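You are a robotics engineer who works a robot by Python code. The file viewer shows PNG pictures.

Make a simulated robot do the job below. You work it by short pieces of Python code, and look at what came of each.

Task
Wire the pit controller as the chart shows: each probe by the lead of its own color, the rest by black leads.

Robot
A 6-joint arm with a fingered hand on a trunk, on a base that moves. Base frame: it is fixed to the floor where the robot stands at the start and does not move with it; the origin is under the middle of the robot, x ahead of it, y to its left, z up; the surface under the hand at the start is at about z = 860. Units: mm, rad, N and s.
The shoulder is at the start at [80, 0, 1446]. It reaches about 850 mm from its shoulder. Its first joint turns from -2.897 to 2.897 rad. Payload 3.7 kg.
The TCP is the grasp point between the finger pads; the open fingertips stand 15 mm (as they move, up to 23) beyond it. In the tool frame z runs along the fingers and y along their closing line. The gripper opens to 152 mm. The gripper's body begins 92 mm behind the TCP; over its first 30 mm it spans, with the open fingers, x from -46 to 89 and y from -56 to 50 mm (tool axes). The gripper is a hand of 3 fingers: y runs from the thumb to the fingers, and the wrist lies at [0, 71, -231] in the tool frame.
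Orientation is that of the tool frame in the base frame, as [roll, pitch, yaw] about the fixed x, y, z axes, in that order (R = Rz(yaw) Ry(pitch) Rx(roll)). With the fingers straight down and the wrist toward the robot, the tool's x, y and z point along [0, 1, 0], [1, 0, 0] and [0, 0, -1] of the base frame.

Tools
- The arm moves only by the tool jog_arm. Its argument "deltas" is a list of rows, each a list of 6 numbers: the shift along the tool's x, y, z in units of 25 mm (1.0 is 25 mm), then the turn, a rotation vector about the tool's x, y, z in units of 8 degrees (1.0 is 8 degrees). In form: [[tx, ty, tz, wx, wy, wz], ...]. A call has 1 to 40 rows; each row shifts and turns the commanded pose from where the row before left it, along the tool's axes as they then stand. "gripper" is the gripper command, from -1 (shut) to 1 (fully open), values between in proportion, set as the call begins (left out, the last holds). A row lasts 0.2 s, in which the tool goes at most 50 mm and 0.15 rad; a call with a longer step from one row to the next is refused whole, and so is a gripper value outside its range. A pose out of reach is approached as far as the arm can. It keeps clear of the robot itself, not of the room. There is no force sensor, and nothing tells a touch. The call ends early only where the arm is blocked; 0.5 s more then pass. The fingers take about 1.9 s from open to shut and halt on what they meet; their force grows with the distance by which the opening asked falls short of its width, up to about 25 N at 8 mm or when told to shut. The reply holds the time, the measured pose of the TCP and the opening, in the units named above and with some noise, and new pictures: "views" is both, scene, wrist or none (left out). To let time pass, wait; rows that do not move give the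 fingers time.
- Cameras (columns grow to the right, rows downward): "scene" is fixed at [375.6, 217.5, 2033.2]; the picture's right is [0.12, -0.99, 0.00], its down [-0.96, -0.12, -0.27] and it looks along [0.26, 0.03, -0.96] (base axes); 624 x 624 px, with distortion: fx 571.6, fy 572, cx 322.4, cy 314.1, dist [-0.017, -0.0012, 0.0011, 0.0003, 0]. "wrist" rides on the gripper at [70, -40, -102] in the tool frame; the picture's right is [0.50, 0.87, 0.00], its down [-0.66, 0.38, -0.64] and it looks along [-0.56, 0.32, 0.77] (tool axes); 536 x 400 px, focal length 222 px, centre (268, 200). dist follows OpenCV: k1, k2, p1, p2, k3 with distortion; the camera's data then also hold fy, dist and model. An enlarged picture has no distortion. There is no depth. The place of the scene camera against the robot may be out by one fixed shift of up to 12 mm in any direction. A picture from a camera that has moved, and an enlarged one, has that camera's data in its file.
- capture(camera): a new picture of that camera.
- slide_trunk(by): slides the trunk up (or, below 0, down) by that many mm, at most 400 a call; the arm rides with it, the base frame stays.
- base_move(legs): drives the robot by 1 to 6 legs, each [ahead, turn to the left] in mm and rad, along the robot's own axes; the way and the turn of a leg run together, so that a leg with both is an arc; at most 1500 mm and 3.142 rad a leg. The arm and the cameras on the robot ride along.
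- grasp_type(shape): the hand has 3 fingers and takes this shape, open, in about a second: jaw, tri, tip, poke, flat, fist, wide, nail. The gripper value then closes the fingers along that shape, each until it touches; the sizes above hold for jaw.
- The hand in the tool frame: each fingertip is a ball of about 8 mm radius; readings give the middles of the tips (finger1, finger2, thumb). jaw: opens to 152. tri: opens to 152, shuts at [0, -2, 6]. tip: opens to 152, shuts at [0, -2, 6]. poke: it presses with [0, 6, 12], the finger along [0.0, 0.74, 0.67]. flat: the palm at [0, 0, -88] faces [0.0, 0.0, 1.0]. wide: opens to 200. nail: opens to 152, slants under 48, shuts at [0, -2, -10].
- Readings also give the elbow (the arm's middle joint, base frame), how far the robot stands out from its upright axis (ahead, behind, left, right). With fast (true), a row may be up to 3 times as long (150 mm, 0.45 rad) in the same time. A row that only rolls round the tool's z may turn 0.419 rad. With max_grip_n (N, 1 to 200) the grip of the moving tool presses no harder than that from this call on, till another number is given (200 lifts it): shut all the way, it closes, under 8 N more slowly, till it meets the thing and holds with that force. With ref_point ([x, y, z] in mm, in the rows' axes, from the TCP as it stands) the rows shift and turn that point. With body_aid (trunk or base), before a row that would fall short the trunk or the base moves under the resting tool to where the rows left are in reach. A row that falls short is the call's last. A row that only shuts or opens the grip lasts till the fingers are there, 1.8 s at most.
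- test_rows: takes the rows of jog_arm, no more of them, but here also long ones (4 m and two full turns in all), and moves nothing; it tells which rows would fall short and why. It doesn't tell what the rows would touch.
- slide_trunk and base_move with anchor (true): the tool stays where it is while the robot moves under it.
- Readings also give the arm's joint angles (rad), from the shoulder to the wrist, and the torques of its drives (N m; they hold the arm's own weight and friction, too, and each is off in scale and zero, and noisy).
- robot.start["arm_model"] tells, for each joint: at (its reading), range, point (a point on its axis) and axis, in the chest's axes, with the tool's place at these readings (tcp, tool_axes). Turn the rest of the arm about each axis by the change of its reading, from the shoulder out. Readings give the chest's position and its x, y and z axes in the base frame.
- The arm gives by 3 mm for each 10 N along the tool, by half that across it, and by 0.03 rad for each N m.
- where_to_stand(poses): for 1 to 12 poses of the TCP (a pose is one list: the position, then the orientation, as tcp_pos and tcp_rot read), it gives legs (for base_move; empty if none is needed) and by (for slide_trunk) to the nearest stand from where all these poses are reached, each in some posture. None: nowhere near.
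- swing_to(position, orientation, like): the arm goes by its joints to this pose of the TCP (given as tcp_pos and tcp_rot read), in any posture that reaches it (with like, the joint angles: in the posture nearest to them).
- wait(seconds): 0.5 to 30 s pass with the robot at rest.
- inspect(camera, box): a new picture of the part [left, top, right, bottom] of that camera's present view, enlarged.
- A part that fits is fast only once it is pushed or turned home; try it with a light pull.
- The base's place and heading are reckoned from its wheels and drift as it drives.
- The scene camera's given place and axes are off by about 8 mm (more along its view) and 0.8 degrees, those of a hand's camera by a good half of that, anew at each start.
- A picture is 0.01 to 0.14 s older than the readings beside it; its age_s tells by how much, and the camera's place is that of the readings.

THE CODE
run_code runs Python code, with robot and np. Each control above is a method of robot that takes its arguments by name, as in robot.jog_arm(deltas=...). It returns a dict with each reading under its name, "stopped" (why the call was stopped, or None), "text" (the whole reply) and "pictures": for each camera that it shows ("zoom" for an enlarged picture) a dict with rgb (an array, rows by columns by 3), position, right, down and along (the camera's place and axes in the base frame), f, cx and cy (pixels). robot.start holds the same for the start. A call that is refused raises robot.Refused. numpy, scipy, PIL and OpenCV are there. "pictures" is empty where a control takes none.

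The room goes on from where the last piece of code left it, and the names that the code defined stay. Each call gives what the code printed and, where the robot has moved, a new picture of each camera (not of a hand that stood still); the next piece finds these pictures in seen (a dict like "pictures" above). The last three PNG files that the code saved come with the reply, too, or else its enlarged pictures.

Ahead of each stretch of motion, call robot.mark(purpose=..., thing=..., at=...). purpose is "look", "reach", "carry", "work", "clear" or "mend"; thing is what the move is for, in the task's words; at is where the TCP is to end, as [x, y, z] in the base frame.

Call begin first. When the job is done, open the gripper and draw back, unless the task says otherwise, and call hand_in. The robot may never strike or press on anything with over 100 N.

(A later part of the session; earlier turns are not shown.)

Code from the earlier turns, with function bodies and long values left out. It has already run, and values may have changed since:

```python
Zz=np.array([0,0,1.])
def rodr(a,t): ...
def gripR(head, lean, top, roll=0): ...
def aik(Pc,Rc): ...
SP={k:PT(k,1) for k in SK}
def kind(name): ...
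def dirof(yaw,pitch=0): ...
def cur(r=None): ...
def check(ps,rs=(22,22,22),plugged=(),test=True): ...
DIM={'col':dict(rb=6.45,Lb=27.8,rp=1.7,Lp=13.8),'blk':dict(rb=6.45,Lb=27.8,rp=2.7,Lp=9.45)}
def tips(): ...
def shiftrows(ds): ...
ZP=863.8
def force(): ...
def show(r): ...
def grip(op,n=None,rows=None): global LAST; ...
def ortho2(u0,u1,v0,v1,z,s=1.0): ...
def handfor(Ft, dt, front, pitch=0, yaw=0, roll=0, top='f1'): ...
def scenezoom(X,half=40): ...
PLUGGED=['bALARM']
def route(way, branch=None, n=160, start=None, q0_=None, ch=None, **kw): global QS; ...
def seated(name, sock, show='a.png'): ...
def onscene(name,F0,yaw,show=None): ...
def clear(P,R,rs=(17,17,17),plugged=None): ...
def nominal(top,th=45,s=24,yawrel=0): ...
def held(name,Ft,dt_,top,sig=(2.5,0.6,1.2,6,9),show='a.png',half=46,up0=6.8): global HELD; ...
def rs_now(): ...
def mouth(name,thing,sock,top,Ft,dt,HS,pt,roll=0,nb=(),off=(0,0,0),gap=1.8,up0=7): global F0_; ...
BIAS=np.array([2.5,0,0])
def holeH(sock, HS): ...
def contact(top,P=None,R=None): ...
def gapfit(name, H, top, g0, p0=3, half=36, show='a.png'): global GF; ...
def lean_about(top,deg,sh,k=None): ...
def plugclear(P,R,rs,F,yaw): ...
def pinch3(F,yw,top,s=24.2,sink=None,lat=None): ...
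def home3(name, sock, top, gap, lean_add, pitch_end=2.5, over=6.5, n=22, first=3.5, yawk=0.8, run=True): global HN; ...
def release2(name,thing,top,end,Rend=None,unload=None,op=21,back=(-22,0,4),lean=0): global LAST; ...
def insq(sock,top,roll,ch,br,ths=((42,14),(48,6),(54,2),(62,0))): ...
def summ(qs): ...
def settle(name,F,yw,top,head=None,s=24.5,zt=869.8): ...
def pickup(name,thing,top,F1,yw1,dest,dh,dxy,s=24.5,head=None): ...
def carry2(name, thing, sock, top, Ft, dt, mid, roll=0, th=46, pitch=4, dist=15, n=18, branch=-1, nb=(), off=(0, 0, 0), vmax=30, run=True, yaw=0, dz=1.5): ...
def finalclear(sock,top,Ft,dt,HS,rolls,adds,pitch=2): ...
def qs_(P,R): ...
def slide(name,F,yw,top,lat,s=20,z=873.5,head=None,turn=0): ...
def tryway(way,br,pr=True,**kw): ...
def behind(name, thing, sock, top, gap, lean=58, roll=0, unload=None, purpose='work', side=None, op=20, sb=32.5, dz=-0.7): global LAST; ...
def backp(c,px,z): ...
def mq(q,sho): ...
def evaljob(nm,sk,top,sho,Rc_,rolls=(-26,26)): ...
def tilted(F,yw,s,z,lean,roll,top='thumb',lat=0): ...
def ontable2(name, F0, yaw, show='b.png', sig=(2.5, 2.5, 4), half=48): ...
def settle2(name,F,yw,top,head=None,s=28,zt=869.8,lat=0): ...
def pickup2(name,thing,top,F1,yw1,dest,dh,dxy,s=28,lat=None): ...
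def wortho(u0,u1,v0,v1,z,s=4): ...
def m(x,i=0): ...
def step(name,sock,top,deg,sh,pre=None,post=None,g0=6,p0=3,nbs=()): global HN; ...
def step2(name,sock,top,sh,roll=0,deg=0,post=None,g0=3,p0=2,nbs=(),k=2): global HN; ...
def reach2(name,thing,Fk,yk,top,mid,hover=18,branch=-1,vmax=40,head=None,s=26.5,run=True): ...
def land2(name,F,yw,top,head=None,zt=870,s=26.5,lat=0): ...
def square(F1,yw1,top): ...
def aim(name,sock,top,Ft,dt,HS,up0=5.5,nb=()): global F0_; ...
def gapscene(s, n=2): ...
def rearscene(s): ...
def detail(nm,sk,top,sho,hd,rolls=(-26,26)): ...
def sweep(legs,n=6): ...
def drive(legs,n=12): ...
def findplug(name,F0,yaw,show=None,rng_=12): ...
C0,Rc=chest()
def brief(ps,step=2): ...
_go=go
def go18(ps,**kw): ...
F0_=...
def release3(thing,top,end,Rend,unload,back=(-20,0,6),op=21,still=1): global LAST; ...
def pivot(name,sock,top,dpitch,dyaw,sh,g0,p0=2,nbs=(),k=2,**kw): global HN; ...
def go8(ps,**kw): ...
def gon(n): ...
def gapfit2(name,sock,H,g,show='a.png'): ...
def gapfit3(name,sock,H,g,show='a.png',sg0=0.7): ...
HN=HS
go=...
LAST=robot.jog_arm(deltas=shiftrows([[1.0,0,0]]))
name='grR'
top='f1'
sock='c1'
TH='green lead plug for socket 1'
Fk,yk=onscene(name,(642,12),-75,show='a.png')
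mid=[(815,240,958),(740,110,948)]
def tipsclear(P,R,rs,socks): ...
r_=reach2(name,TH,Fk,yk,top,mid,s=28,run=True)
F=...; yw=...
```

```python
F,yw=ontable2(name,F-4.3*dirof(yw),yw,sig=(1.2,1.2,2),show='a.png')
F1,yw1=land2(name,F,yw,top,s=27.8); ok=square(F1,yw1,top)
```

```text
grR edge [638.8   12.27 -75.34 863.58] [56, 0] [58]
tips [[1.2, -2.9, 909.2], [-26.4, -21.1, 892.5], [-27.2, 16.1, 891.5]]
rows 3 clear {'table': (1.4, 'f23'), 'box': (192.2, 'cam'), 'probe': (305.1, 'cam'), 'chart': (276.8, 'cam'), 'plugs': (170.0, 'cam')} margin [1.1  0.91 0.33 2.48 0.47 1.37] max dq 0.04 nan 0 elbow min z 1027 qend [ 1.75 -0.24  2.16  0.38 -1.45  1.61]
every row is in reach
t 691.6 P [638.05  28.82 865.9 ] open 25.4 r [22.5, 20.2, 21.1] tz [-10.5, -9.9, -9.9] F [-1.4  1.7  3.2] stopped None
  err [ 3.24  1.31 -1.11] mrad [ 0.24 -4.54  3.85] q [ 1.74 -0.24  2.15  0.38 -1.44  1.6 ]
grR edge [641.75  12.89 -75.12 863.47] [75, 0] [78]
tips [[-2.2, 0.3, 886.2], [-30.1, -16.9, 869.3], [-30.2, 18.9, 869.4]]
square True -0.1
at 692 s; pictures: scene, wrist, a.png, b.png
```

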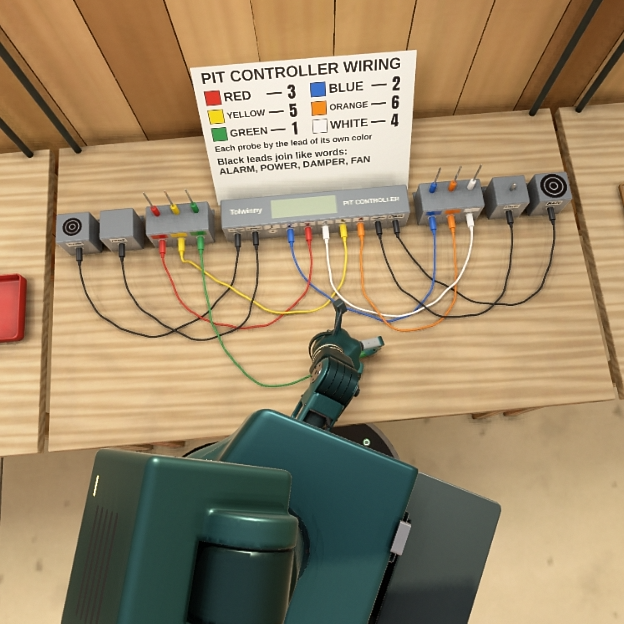

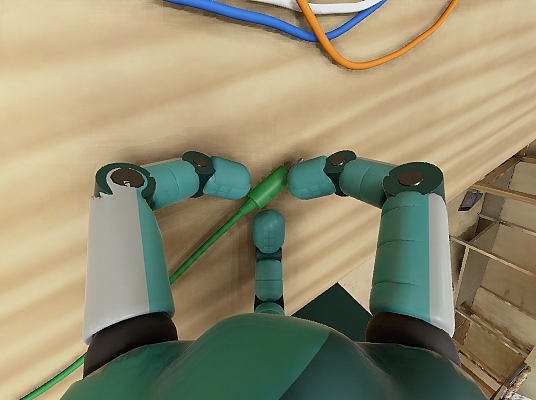

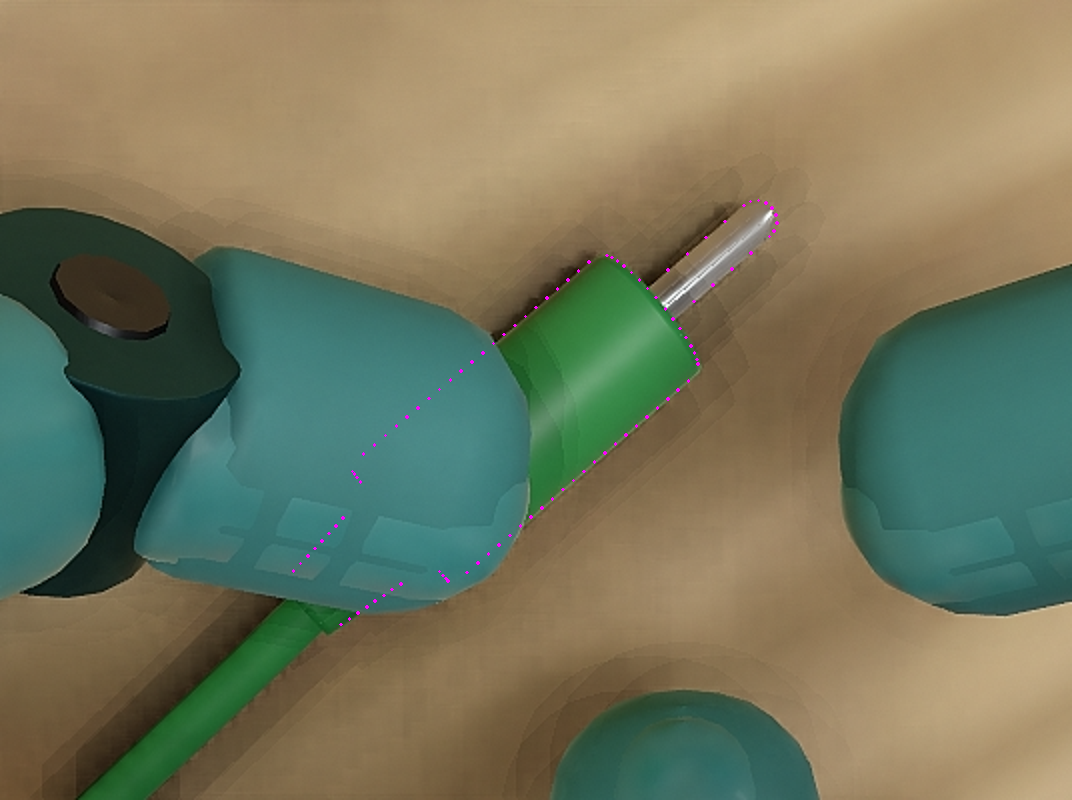

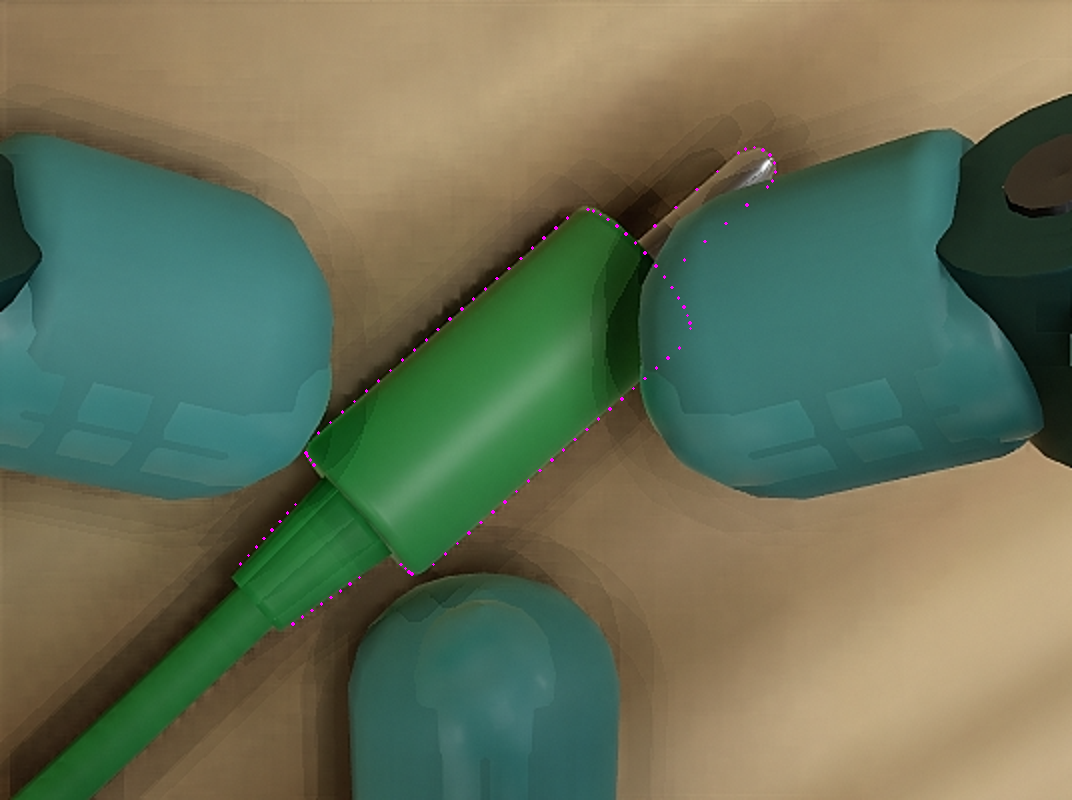

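```python
r_=pickup2(name,TH,top,F1,yw1,SP[sock]-[45,0,0],7,(12,5),s=27.6)
if r_:
    Ft,dt=r_
    mid=[((700,70,945),None),((765,135,962),None),((812,172,938),None)]
    carry2(name,TH,sock,top,Ft,dt,mid,roll=-28,th=43,pitch=2,dist=15,branch=-1,nb=(),dz=1.2,run=False); print(np.round(QS[::16],2))
```

```text
shift [-0.98 -0.21  0.  ] sink 2.5
t 692.8 P [634.31  28.19 864.98] open 12.8 r [11.7, 15.5, 13.9] tz [-12.2, -9.9, -10.6] F [-1.8  0.7  3.6] stopped None
tip z [881.4  869.7  870.58] top r 11.7
rows 4 clear {'table': (0.8, 'f23'), 'box': (192.9, 'cam'), 'probe': (307.1, 'cam'), 'chart': (272.2, 'cam'), 'plugs': (170.2, 'cam')} margin [1.12 0.9  0.31 2.45 0.43 1.37] max dq 0.06 nan 0 elbow min z 1027 qend [ 1.74 -0.22  2.25  0.42 -1.57  1.54]
every row is in reach
t 694.1 P [649.18  33.23 897.91] open 12.5 r [13.3, 15.5, 13.9] tz [-10.4, -9.9, -10.6] F [ 0.3  0.5 -1.1] stopped None
  err [ 2.87  0.04 -0.07] mrad [ 0.36  5.34 -4.11] q [ 1.73 -0.21  2.24  0.41 -1.57  1.55]
grR coarse [ 3.22 -0.62  1.58  7.47  1.2 ] 66 edge [ 3.19 -0.72  1.61  6.9   0.31] inl 55 [58] | s 30.1 yaw -61.4 pitch -3.0 th_rel 34.7 yaw_rel 6.9
pre [866.82 187.52 899.18] 51.6
[(649, 33, 898, 32), (662, 41, 913, 37), (690, 62, 940, 46), (728, 97, 956, 53), (782, 150, 958, 58), (835, 181, 912, 53), (867, 188, 899, 52)]
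rows 18 clear {'table': (14.1, 'thumb7'), 'box': (19.1, 'f13'), 'probe': (113.4, 'cam'), 'chart': (109.3, 'f13'), 'plugs': (17.0, 'thumb1')} margin [1.14 0.92 0.22 2.45 0.38 1.45] max dq 0.11 nan 0 elbow min z 1024 qend [ 1.09  0.15  1.78  0.12 -1.6   0.78]
every row is in reach
[[ 1.72 -0.21  2.25  0.41 -1.57  1.55]
 [ 1.63 -0.23  2.31  0.35 -1.59  1.39]
 [ 1.53 -0.23  2.34  0.31 -1.6   1.25]
 [ 1.45 -0.22  2.35  0.27 -1.61  1.13]
 [ 1.36 -0.2   2.34  0.23 -1.62  1.03]
 [ 1.28 -0.17  2.31  0.2  -1.62  0.94]
 [ 1.21 -0.13  2.26  0.17 -1.63  0.87]
 [ 1.16 -0.07  2.17  0.15 -1.63  0.82]
 [ 1.12 -0.01  2.05  0.14 -1.63  0.79]
 [ 1.1   0.07  1.9   0.13 -1.63  0.78]]
at 694 s; pictures: scene, wrist, a.png
```

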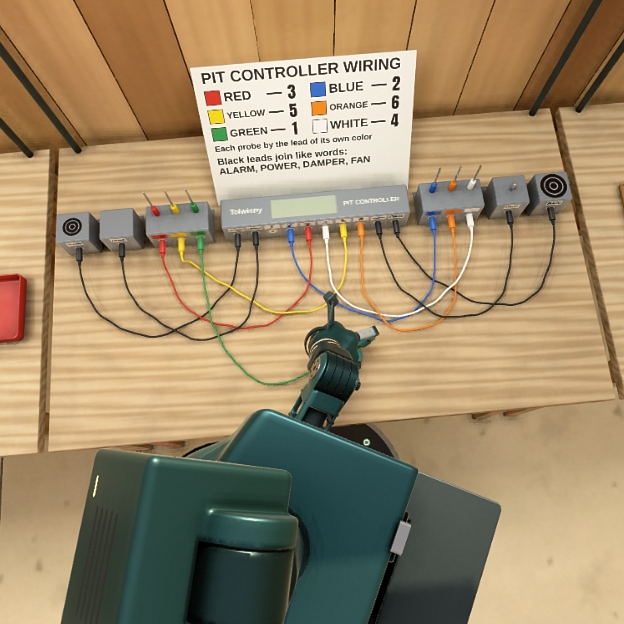

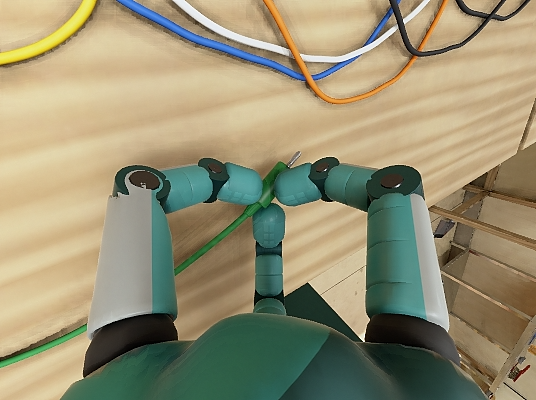

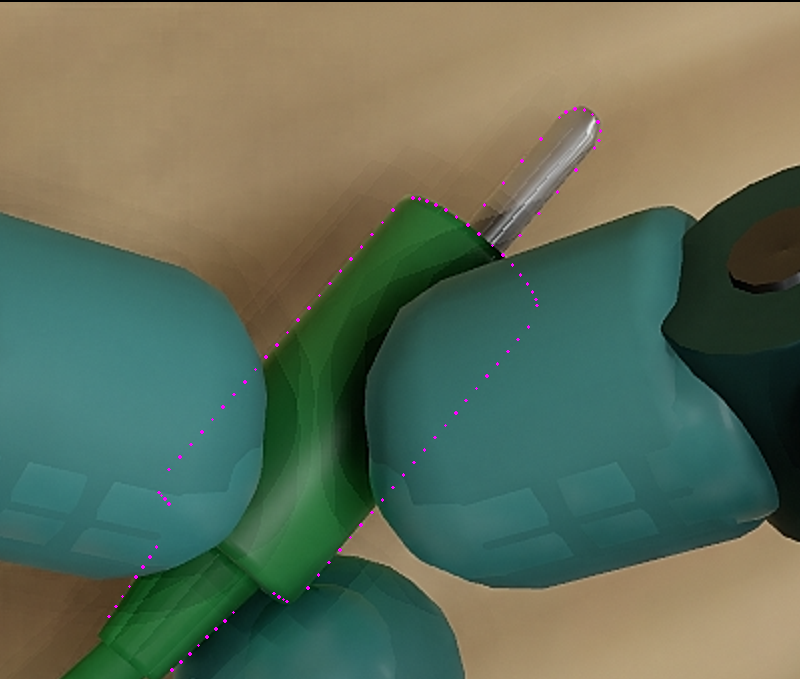

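```python
grip(0,14); Ft,dt=held(name,Ft,dt,top,up0=6,sig=(2.5,0.7,1.3,6,10))
```

```text
t 694.8 P [648.98  33.36 898.28] open 11.5 r [9.1, 15.0, 13.9] tz [-12.1, -9.7, -10.6] F [ 0.7 -0.8 -1.1] stopped None
grR coarse [-0.12 -0.61  0.64 -0.29 -0.41] 69 edge [-0.15 -0.51  0.96 -0.78 -1.29] inl 53 [56] | s 30.1 yaw -62.2 pitch -4.3 th_rel 36.0 yaw_rel 6.1
at 695 s; pictures: scene, wrist, a.png
```

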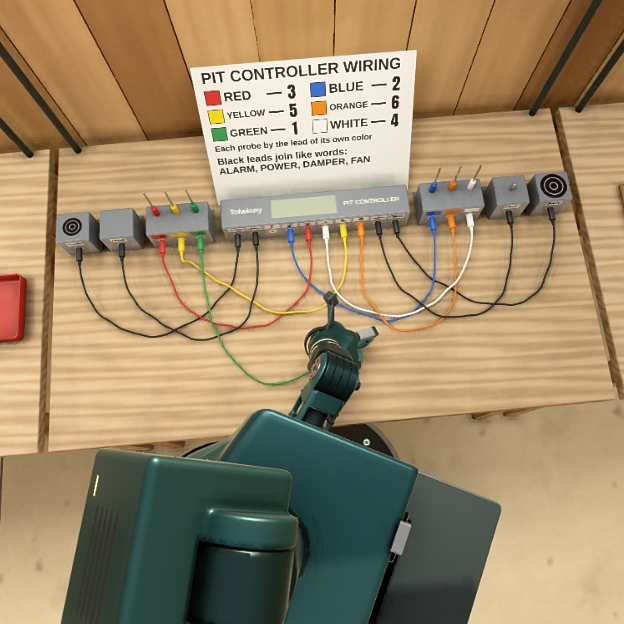

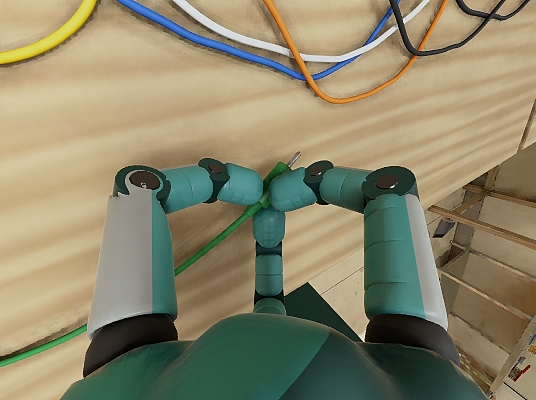

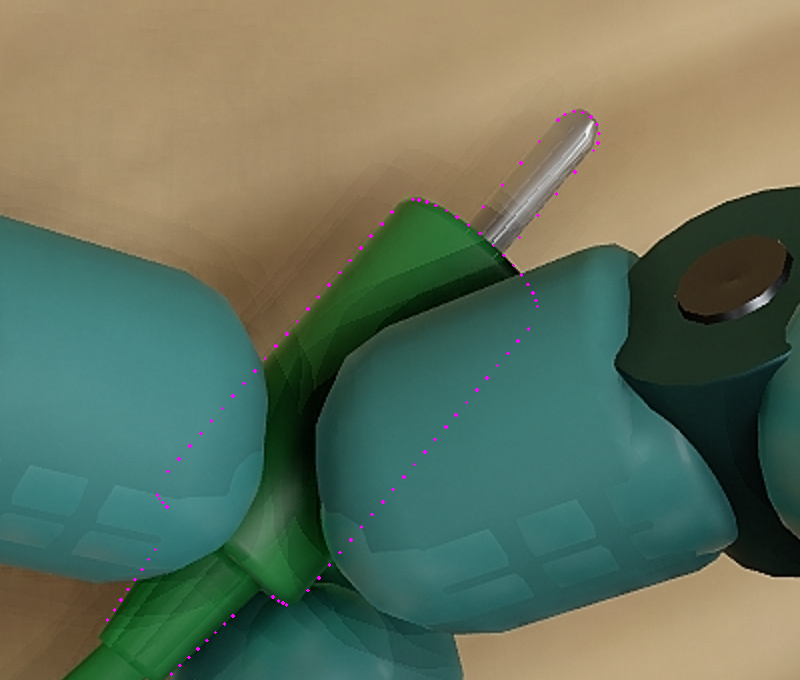

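```python
mid=[((700,70,945),None),((765,135,962),None),((810,172,938),None)]
r_=carry2(name,TH,sock,top,Ft,dt,mid,roll=-28,th=39,pitch=2,dist=19,branch=-1,nb=(),dz=1.2,n=14,yaw=-4,off=(0,-1,1),run=True)
if r_: Ft,dt,HS=r_; print(HS-SP[sock])
```

```text
pre [862.72 188.15 898.27] 48.4
[(649, 33, 898, 32), (663, 42, 915, 37), (695, 66, 943, 46), (739, 109, 959, 52), (798, 164, 947, 54), (844, 186, 902, 48)]
rows 17 clear {'table': (16.0, 'thumb3'), 'box': (20.7, 'f15'), 'probe': (100.6, 'cam'), 'chart': (107.9, 'f17'), 'plugs': (18.0, 'thumb1')} margin [1.14 0.94 0.22 2.45 0.32 1.45] max dq 0.12 nan 0 elbow min z 1024 qend [ 1.05  0.19  1.75  0.08 -1.66  0.92]
every row is in reach
t 698.6 P [861.34 187.98 896.8 ] open 8.7 r [5.9, 13.8, 13.4] tz [-15.1, -9.9, -9.4] F [ 1.   0.2 -1.1] stopped None
  err [-1.38 -0.18 -1.47] mrad [-2.91  0.46  4.44] q [ 1.05  0.18  1.75  0.08 -1.65  0.91]
grR coarse [ 1.57 -0.83  1.31  0.29 -5.97] 61 edge [ 1.45 -1.08  1.17  0.68 -5.63] inl 54 [54] | s 31.4 yaw 1.0 pitch -3.5 th_rel 41.7 yaw_rel 6.8
r [ 5.9 13.8 13.4]
rings [('c1', 120)] off [-2.18 -1.05  0.55  0.  ] sd [0.39 0.54 0.32 8.  ] radii [9.12]
tip-hole [-15.92   1.93  -4.36]
top gap at flush by pitch [(0, 51.5, -1.3), (6, 56.6, 2.6), (12, 61.8, 5.7), (18, 67.1, 8.5)]
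[-2.18 -1.06  0.55]
at 699 s; pictures: scene, wrist, a.png
```

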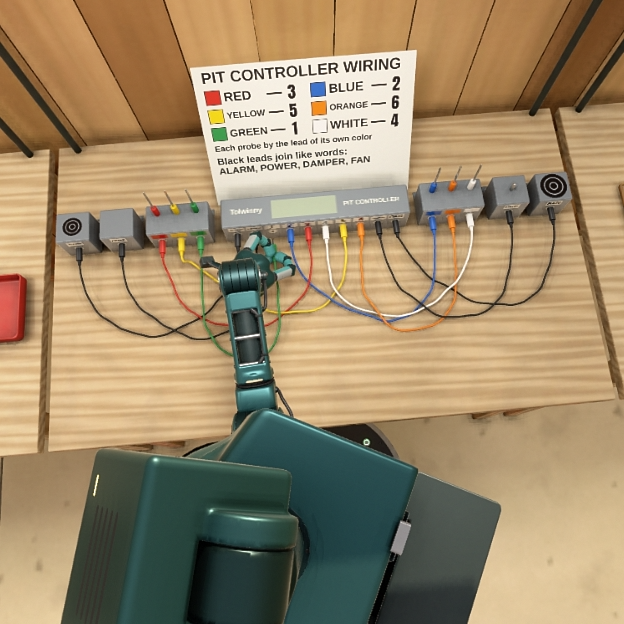

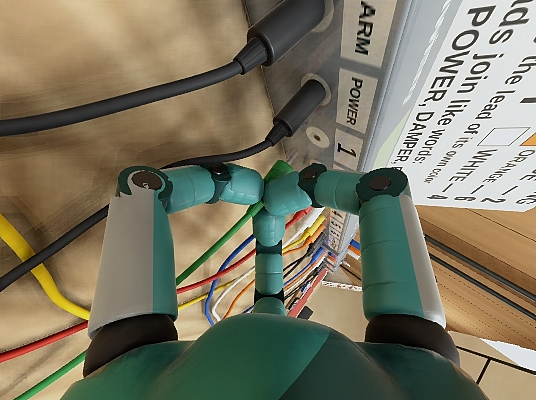

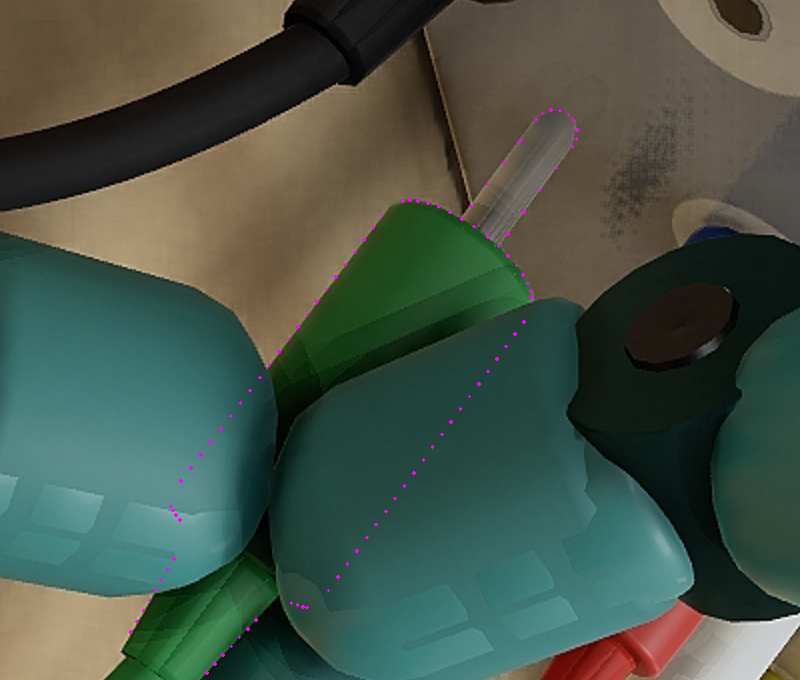

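```python
r_=mouth(name,TH,sock,top,Ft,dt,HS,1.5,roll=-28,off=HS-SP[sock],up0=5,gap=2.8)
if r_ is not None:
    Ft,dt,HS,o=r_
    scenezoom(SP[sock]+[-8,0,0],14)
```

```text
rows 4 clear {'table': (11.9, 'thumb7'), 'box': (14.1, 'f15'), 'probe': (93.3, 'cam'), 'chart': (101.7, 'f17'), 'plugs': (9.9, 'thumb2')} margin [1.81 1.3  0.8  2.78 0.35 2.08] max dq 0.06 nan 0 elbow min z 1035 qend [ 1.05  0.17  1.73  0.07 -1.53  0.92]
every row is in reach
t 699.9 P [872.95 187.16 898.25] open 7.0 r [4.2, 13.4, 13.4] tz [-15.4, -8.8, -8.7] F [-0.1 -0.2 -1.7] stopped None
  err [-1.34  0.54  0.1 ] mrad [ 0.44  0.05 -2.31] q [ 1.05  0.17  1.73  0.07 -1.53  0.92]
grR coarse [ 0.04 -0.91  2.65  3.83  2.04] 55 edge [ 0.55 -1.56  1.94  3.42  0.97] inl 50 [52] | s 31.0 yaw 3.3 pitch 0.8 th_rel 40.7 yaw_rel 10.2
rings [('c1', 112)] off [-1.84 -1.3   1.37  0.  ] sd [0.38 0.58 0.33 8.  ] radii [9.12]
tip-hole [-4.02  3.79 -0.68] across the view 2.3 top gap now 18.7
at 700 s; pictures: scene, wrist, a.png
```

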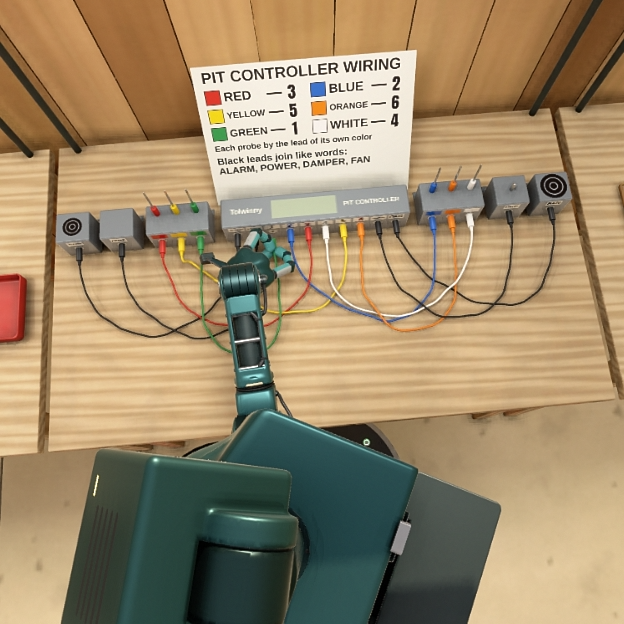

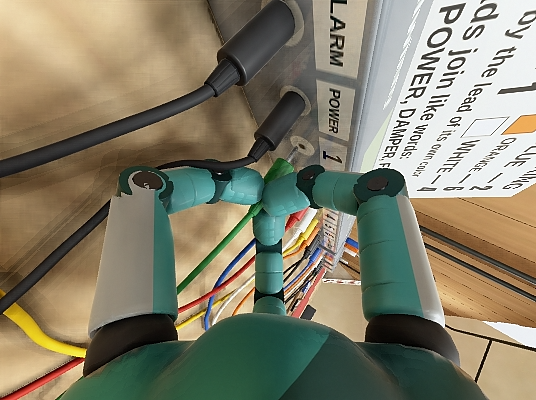

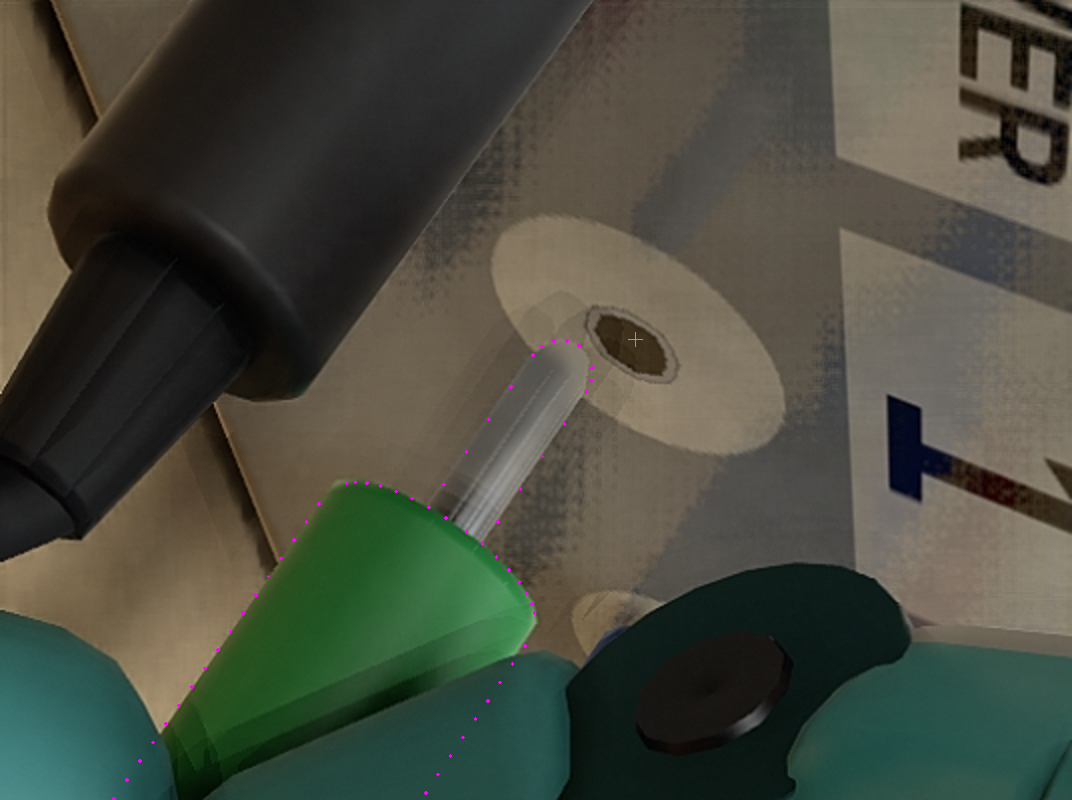

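```python
scenezoom(SP[sock]+[-8,0,0],14)
```

```text
at 700 s; pictures: 5133_zoom.png
```

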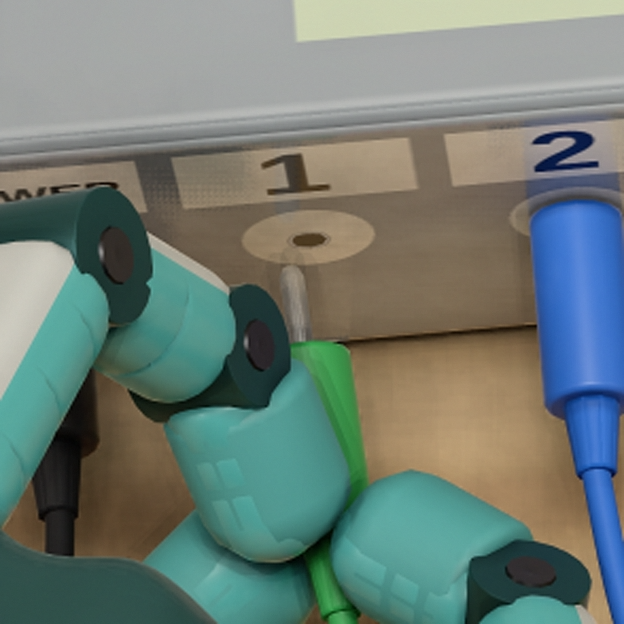

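```python
Lp=DIM[kind(name)]['Lp']; tip=HELD['F']+Lp*HELD['d']; cp=HELD['cams'][0]['position']; w=tip-cp; w/=np.linalg.norm(w)
print('w',w,'tip-HS',tip-HS, 'Lp',Lp)
t=(2.9-(tip-HS)[1])/w[1]; print('on ray',tip+t*w-HS)
print(force()-F0_, cur()[0])
```

```text
w [ 0.46 -0.79 -0.4 ] tip-HS [-4.02  3.79 -0.68] Lp 13.8
on ray [-3.51  2.9  -1.12]
[0. 0. 0.] [872.95 187.16 898.25]
at 700 s; pictures: none, as the robot has not moved
```

```python
HN=HS; P,R=cur(); tipP=tip+t*w
M=rodr(Zz,np.radians(-2.3)); P1=tipP+M@(P-tipP)+np.array([0.7,-2.9,1.1]); R1=M@R
ps=[(P,R),(P1,R1),(P1+[3.5,0,0.1],R1),(P1+[8.6,0,0.3],R1)]
if check(ps,rs_now()):
    go(ps); print('dF',force()-F0_); HN=holeH(sock,HN-[1.5,0,0]); x=gapfit(name,HN,top,8,1); P,R=cur(); off=HN-SP[sock]+BIAS
    print('tcp-hole',P-HN,'neighbours now',[plugclear(P-off,R,rs_now(),SP[s],0) for s in ('cPOWER','c2')],'at flush',[plugclear(P-off+[x[0],0,0],R,rs_now(),SP[s],0) for s in ('cPOWER','c2')])
```

```text
rows 3 clear {'table': (12.3, 'thumb7'), 'box': (6.3, 'f15'), 'probe': (80.4, 'cam'), 'chart': (92.8, 'f17'), 'plugs': (4.4, 'thumb2')} margin [1.81 1.32 0.83 2.79 0.47 2.03] max dq 0.05 nan 0 elbow min z 1037 qend [ 1.04  0.2   1.69  0.05 -1.52  0.97]
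every row is in reach
t 700.9 P [880.   185.01 900.12] open 5.3 r [4.2, 13.4, 11.9] tz [-15.4, -8.8, -9.0] F [-5.4  0.2 -1.7] stopped None
  err [-2.25 -0.64  0.47] mrad [-2.48  0.48  3.31] q [ 1.04  0.2   1.7   0.05 -1.52  0.96]
dF [-5.32  0.45  0.04]
ring inl 112 r 9.39 moved [ 1.71 -0.02  0.25]
grR gap 9.8 yaw 4.2 pitch 1.4 41 [43] tips [[-27.3, 11.2, 13.9], [-34.6, -3.9, 8.1], [-28.8, 15.0, -0.8]] top gap 11.3 lean 52.8
tcp-hole [-31.12   0.09   1.41] neighbours now [(6.0, 'thumb2'), (15.4, 'f22')] at flush [(2.2, 'thumb4'), (9.6, 'f23')]
at 701 s; pictures: scene, wrist, a.png
```

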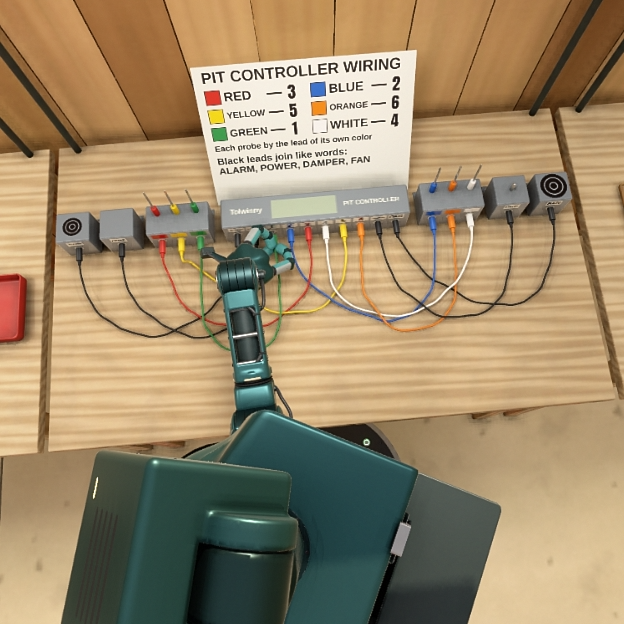

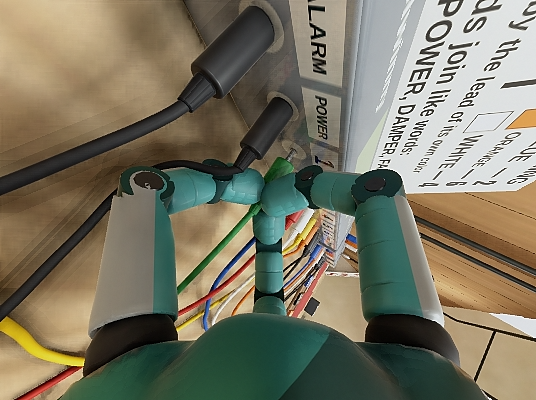

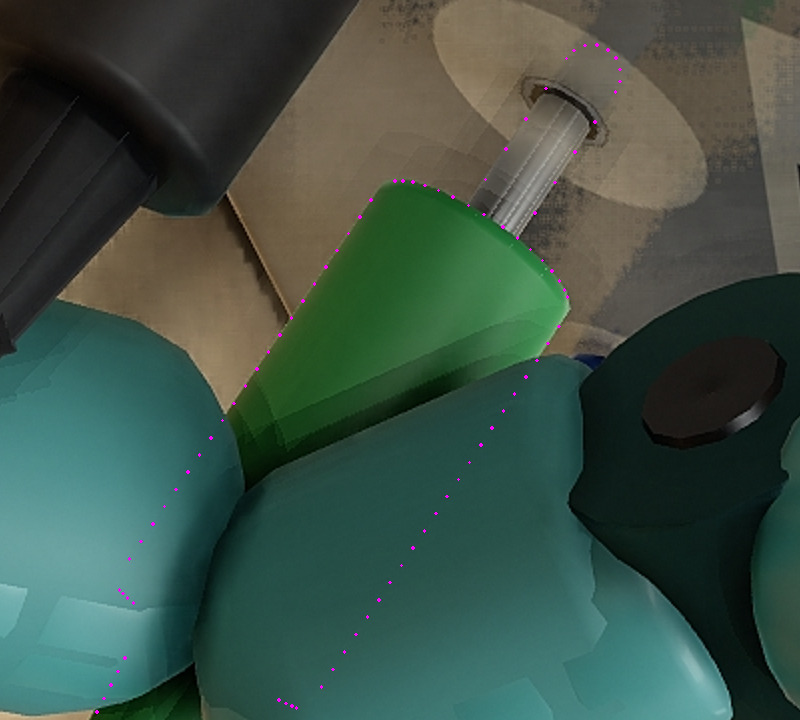

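```python
scenezoom(SP[sock]+[-22,0,0],24)
print(tips(), HN)
```

```text
[[872.99 193.32 911.8 ]
 [866.92 177.74 905.8 ]
 [871.61 196.95 897.03]] [911.12 184.92 898.71]
at 701 s; pictures: 5148_zoom.png
```

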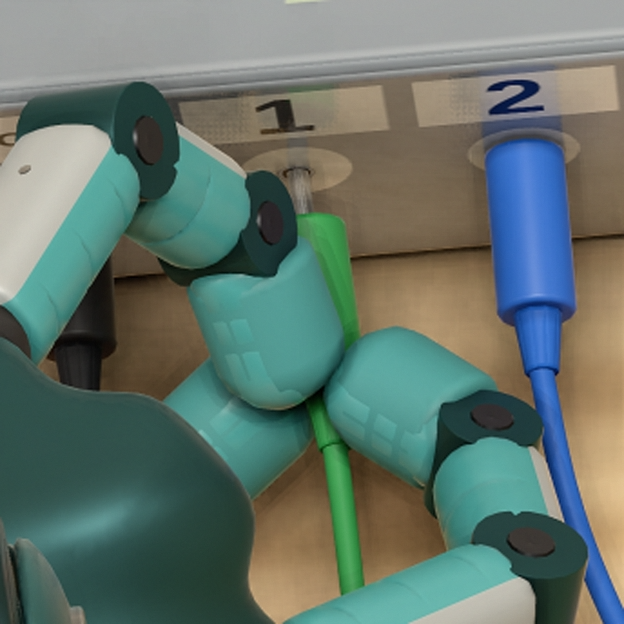

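```python
go=go18
try:
    x=step(name,sock,top,4.5,[4.5,2.0,1.1],g0=7,p0=1,nbs=('cPOWER','c2'))
finally:
    go=_go
scenezoom(SP[sock]+[-22,0,0],24)
```

```text
rows 2 clear {'table': (12.0, 'thumb7'), 'box': (8.4, 'f14'), 'probe': (83.1, 'cam'), 'chart': (95.2, 'f17'), 'plugs': (3.0, 'thumb3')} margin [1.82 1.31 0.86 2.81 0.49 2.04] max dq 0.04 nan 0 elbow min z 1038 qend [ 1.04  0.16  1.71  0.05 -1.43  0.92]
every row is in reach
t 701.7 P [883.98 187.35 900.31] open 4.5 r [2.7, 13.4, 11.9] tz [-16.3, -8.8, -9.0] F [-5.2 -1.4 -4. ] stopped None
  err [-0.24  0.27 -0.95] mrad [ 2.72  1.34 -4.2 ] q [ 1.04  0.16  1.71  0.05 -1.43  0.93]
dF [-5.08 -1.2  -2.27]
ring inl 106 r 9.28 moved [ 2.13  0.58 -0.54]
grR gap 5.8 yaw 2.5 pitch 0.8 40 [41] tips [[-31.0, 11.3, 13.5], [-35.2, -4.0, 7.5], [-29.9, 15.1, -1.2]] top gap 12.3 lean 56.3
tcp-hole [-27.77   1.85   2.14] neighbours now [(4.0, 'thumb2'), (13.8, 'f23')] at flush [(3.0, 'thumb3'), (10.0, 'f23')]
at 702 s; pictures: scene, wrist, a.png
```

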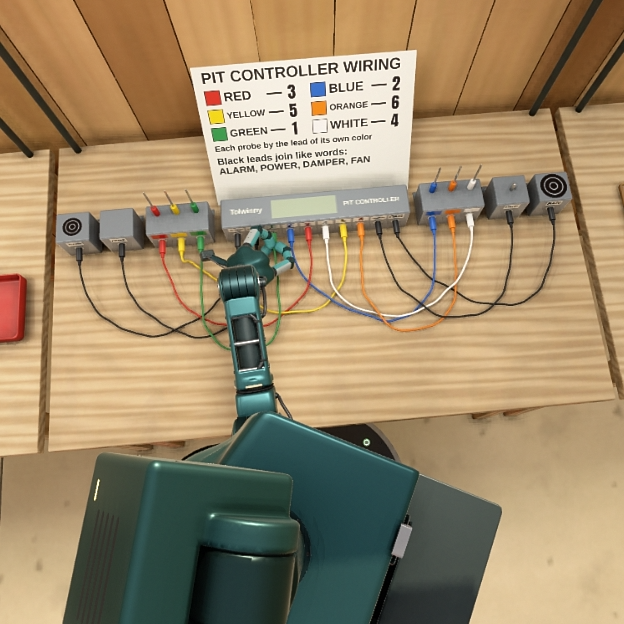

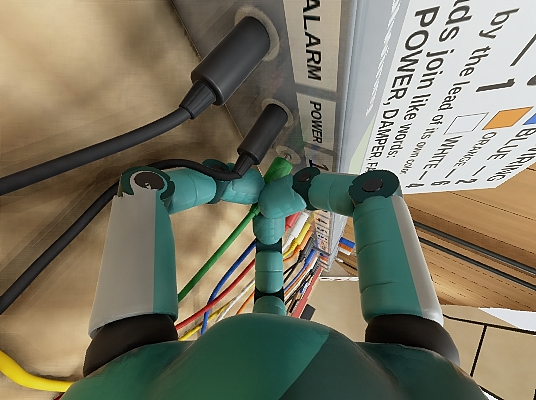

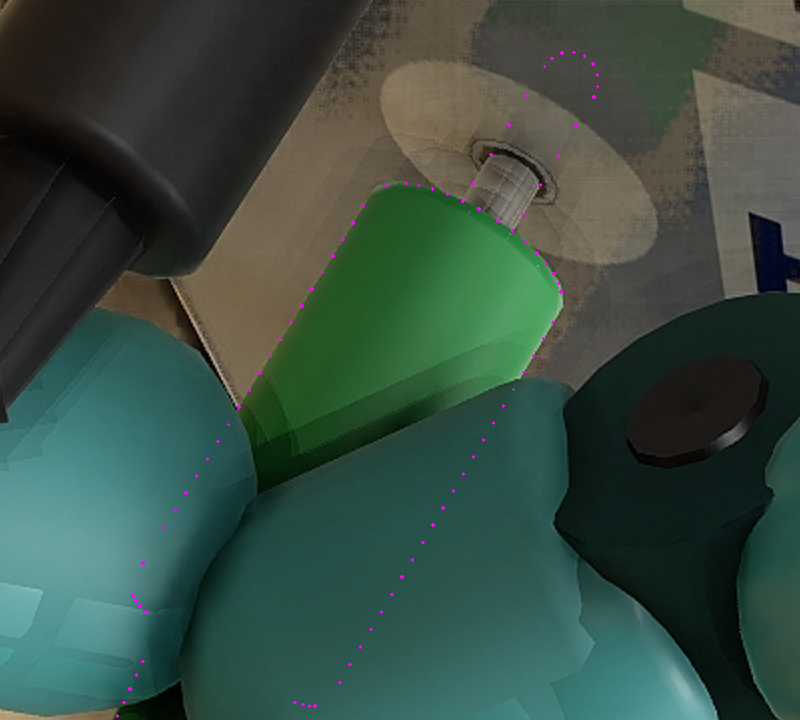

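```python
x=step2(name,sock,top,[6.0,0.9,0.1],deg=0,g0=3,p0=1,nbs=('cPOWER','c2'),k=1)
```

```text
rows 1 clear {'table': (11.2, 'thumb7'), 'box': (2.9, 'f15'), 'probe': (80.4, 'cam'), 'chart': (90.2, 'f17'), 'plugs': (1.3, 'thumb2')} margin [1.82 1.32 0.86 2.81 0.57 2.07] max dq 0.02 nan 0 elbow min z 1037 qend [ 1.04  0.18  1.68  0.05 -1.43  0.93]
every row is in reach
t 702.4 P [885.95 187.5  900.24] open 4.2 r [1.8, 13.4, 11.9] tz [-17.4, -8.8, -9.0] F [-11.5  -2.   -3. ] stopped None
  err [-4.03 -0.75 -0.17] mrad [ 1.04  1.64 -2.15] q [ 1.04  0.17  1.69  0.05 -1.43  0.93]
dF [-11.36  -1.81  -1.28]
ring inl 90 r 9.39 moved [ 0.7  -0.55  0.32]
grR gap 3.6 yaw 0.9 pitch 1.2 41 [41] tips [[-32.1, 11.2, 13.4], [-34.6, -4.4, 7.4], [-29.8, 14.8, -1.3]] top gap 10.2 lean 56.2
tcp-hole [-25.     2.55   1.74] neighbours now [(3.0, 'thumb2'), (12.2, 'f23')] at flush [(2.4, 'thumb2'), (10.1, 'f23')]
at 702 s; pictures: scene, wrist, a.png
```

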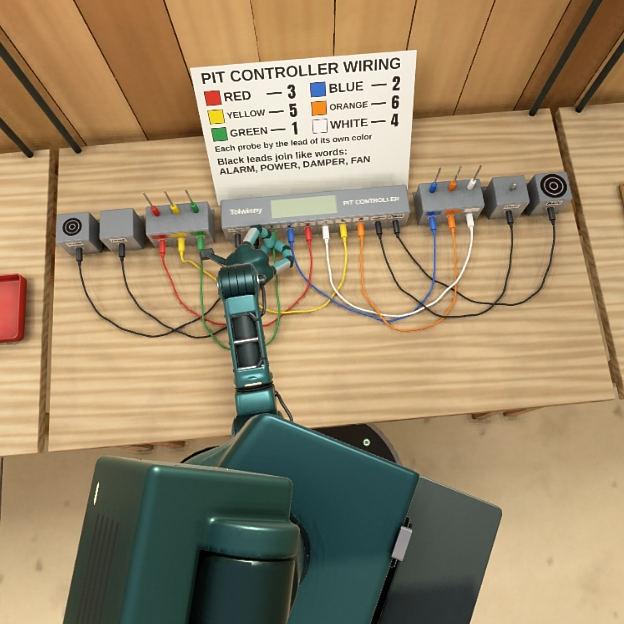

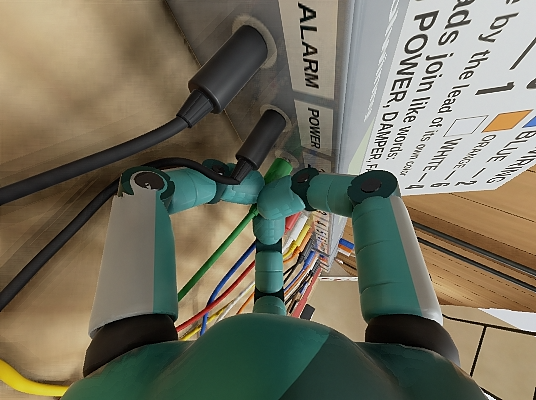

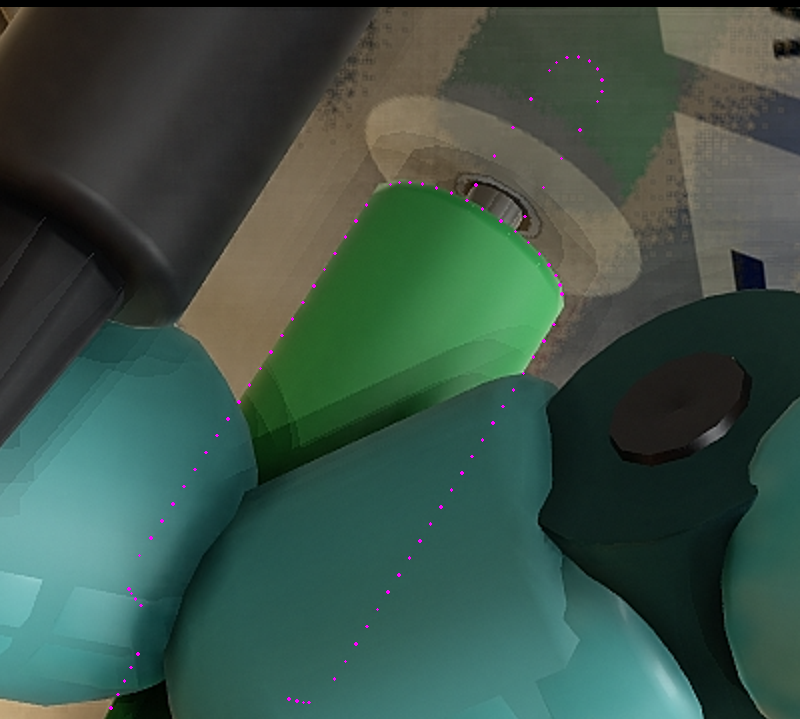

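```python
x=step2(name,sock,top,[5.0,0.2,0.3],deg=0,g0=1.5,p0=1,nbs=('cPOWER','c2'),k=1)
```

```text
rows 1 clear {'table': (11.3, 'thumb7'), 'box': (2.1, 'f15'), 'probe': (79.3, 'cam'), 'chart': (89.2, 'f17'), 'plugs': (1.0, 'thumb4')} margin [1.82 1.32 0.87 2.81 0.57 2.07] max dq 0.02 nan 0 elbow min z 1038 qend [ 1.04  0.18  1.68  0.05 -1.43  0.93]
every row is in reach
t 702.8 P [890.46 188.1  900.07] open 4.1 r [0.3, 13.4, 11.9] tz [-17.6, -8.8, -9.0] F [-18.1  -2.   -0.7] stopped None
  err [-0.49  0.4  -0.47] mrad [-1.42  3.93 -0.66] q [ 1.04  0.19  1.67  0.05 -1.43  0.93]
dF [-17.98  -1.75   1.02]
ring inl 77 r 9.37 moved [ 2.02  0.35 -0.24]
grR gap -0.3 yaw -0.2 pitch 0.5 37 [37] tips [[-33.4, 10.4, 12.2], [-34.4, -4.9, 7.1], [-29.9, 14.4, -1.6]] top gap 6.8 lean 56.1
tcp-hole [-21.01   2.8    1.81] neighbours now [(2.0, 'thumb2'), (10.2, 'f23')] at flush [(2.2, 'thumb2'), (10.3, 'f23')]
at 703 s; pictures: scene, wrist, a.png
```

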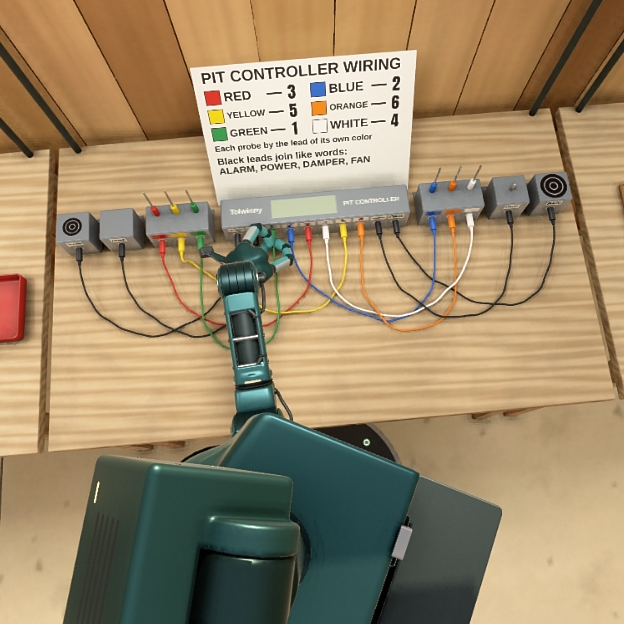

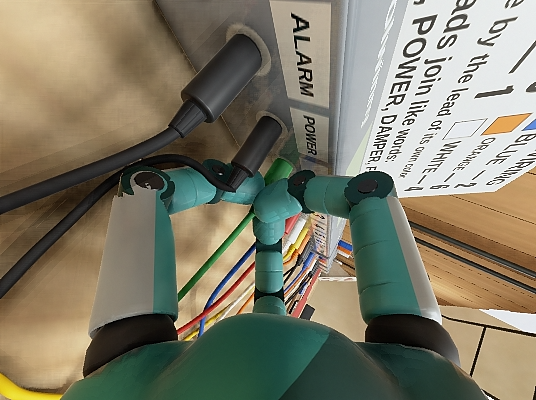

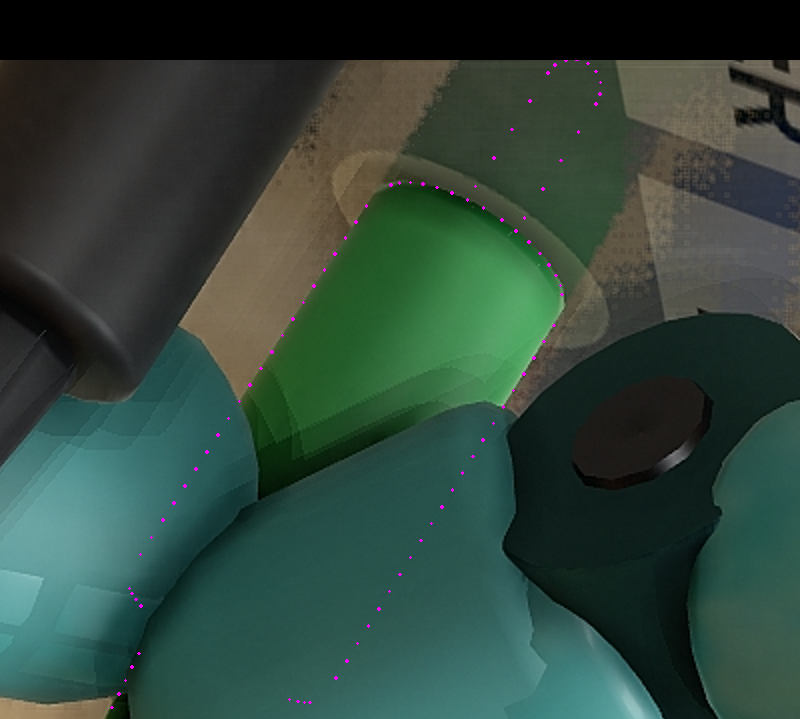

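```python
release3(TH,top,[-58,-14,50],gripR(0,52,top,-12),4.2,back=(-22,-4,3),op=21,still=0)
PLUGGED.append('c1')
print('dF',force()-F0_)
for s in ('cPOWER','c1','c2'):
    try: print(s,rearscene(s)[0])
    except Exception as e: print(s,e)
scenezoom(SP[sock]+[-22,0,0],34)
```

```text
unload 4.2 dF [-7.07 -0.75 -2.05]
[(890, 188, 901, 56), (885, 187, 901, 56), (875, 185, 902, 56), (860, 182, 907, 56), (845, 178, 918, 55), (835, 175, 933, 54), (832, 174, 944, 53), (832, 174, 951, 53)]
rows 7 clear {'table': (10.7, 'thumb7'), 'box': (-6.1, 'f13'), 'probe': (80.3, 'cam'), 'chart': (84.0, 'f13'), 'plugs': (2.1, 'thumb1')} margin [1.52 1.18 0.52 2.36 0.28 2.08] max dq 0.15 nan 0 elbow min z 1027 qend [ 1.35  0.05  2.05  0.51 -1.73  0.66]
every row is in reach
t 705.2 P [838.26 173.67 949.98] open 21.1 r [19.9, 18.8, 19.1] tz [-10.3, -9.4, -10.4] F [ 2.6 -1.1 -1.8] stopped None
  err [ 6.42  0.11 -0.89] mrad [-1.22 -8.65  1.86] q [ 1.34  0.06  2.03  0.5  -1.71  0.65]
dF [ 2.75 -0.88 -0.08]
cPOWER [-0.08 -1.02  1.3  -0.   -0.  ]
c1 [-0.08  1.28 -1.75  0.01  0.  ]
c2 [ 0.27  0.19  1.83 -0.09  0.  ]
at 705 s; pictures: scene, wrist, 5204_zoom.png, 5205_zoom.png, 5206_zoom.png
```

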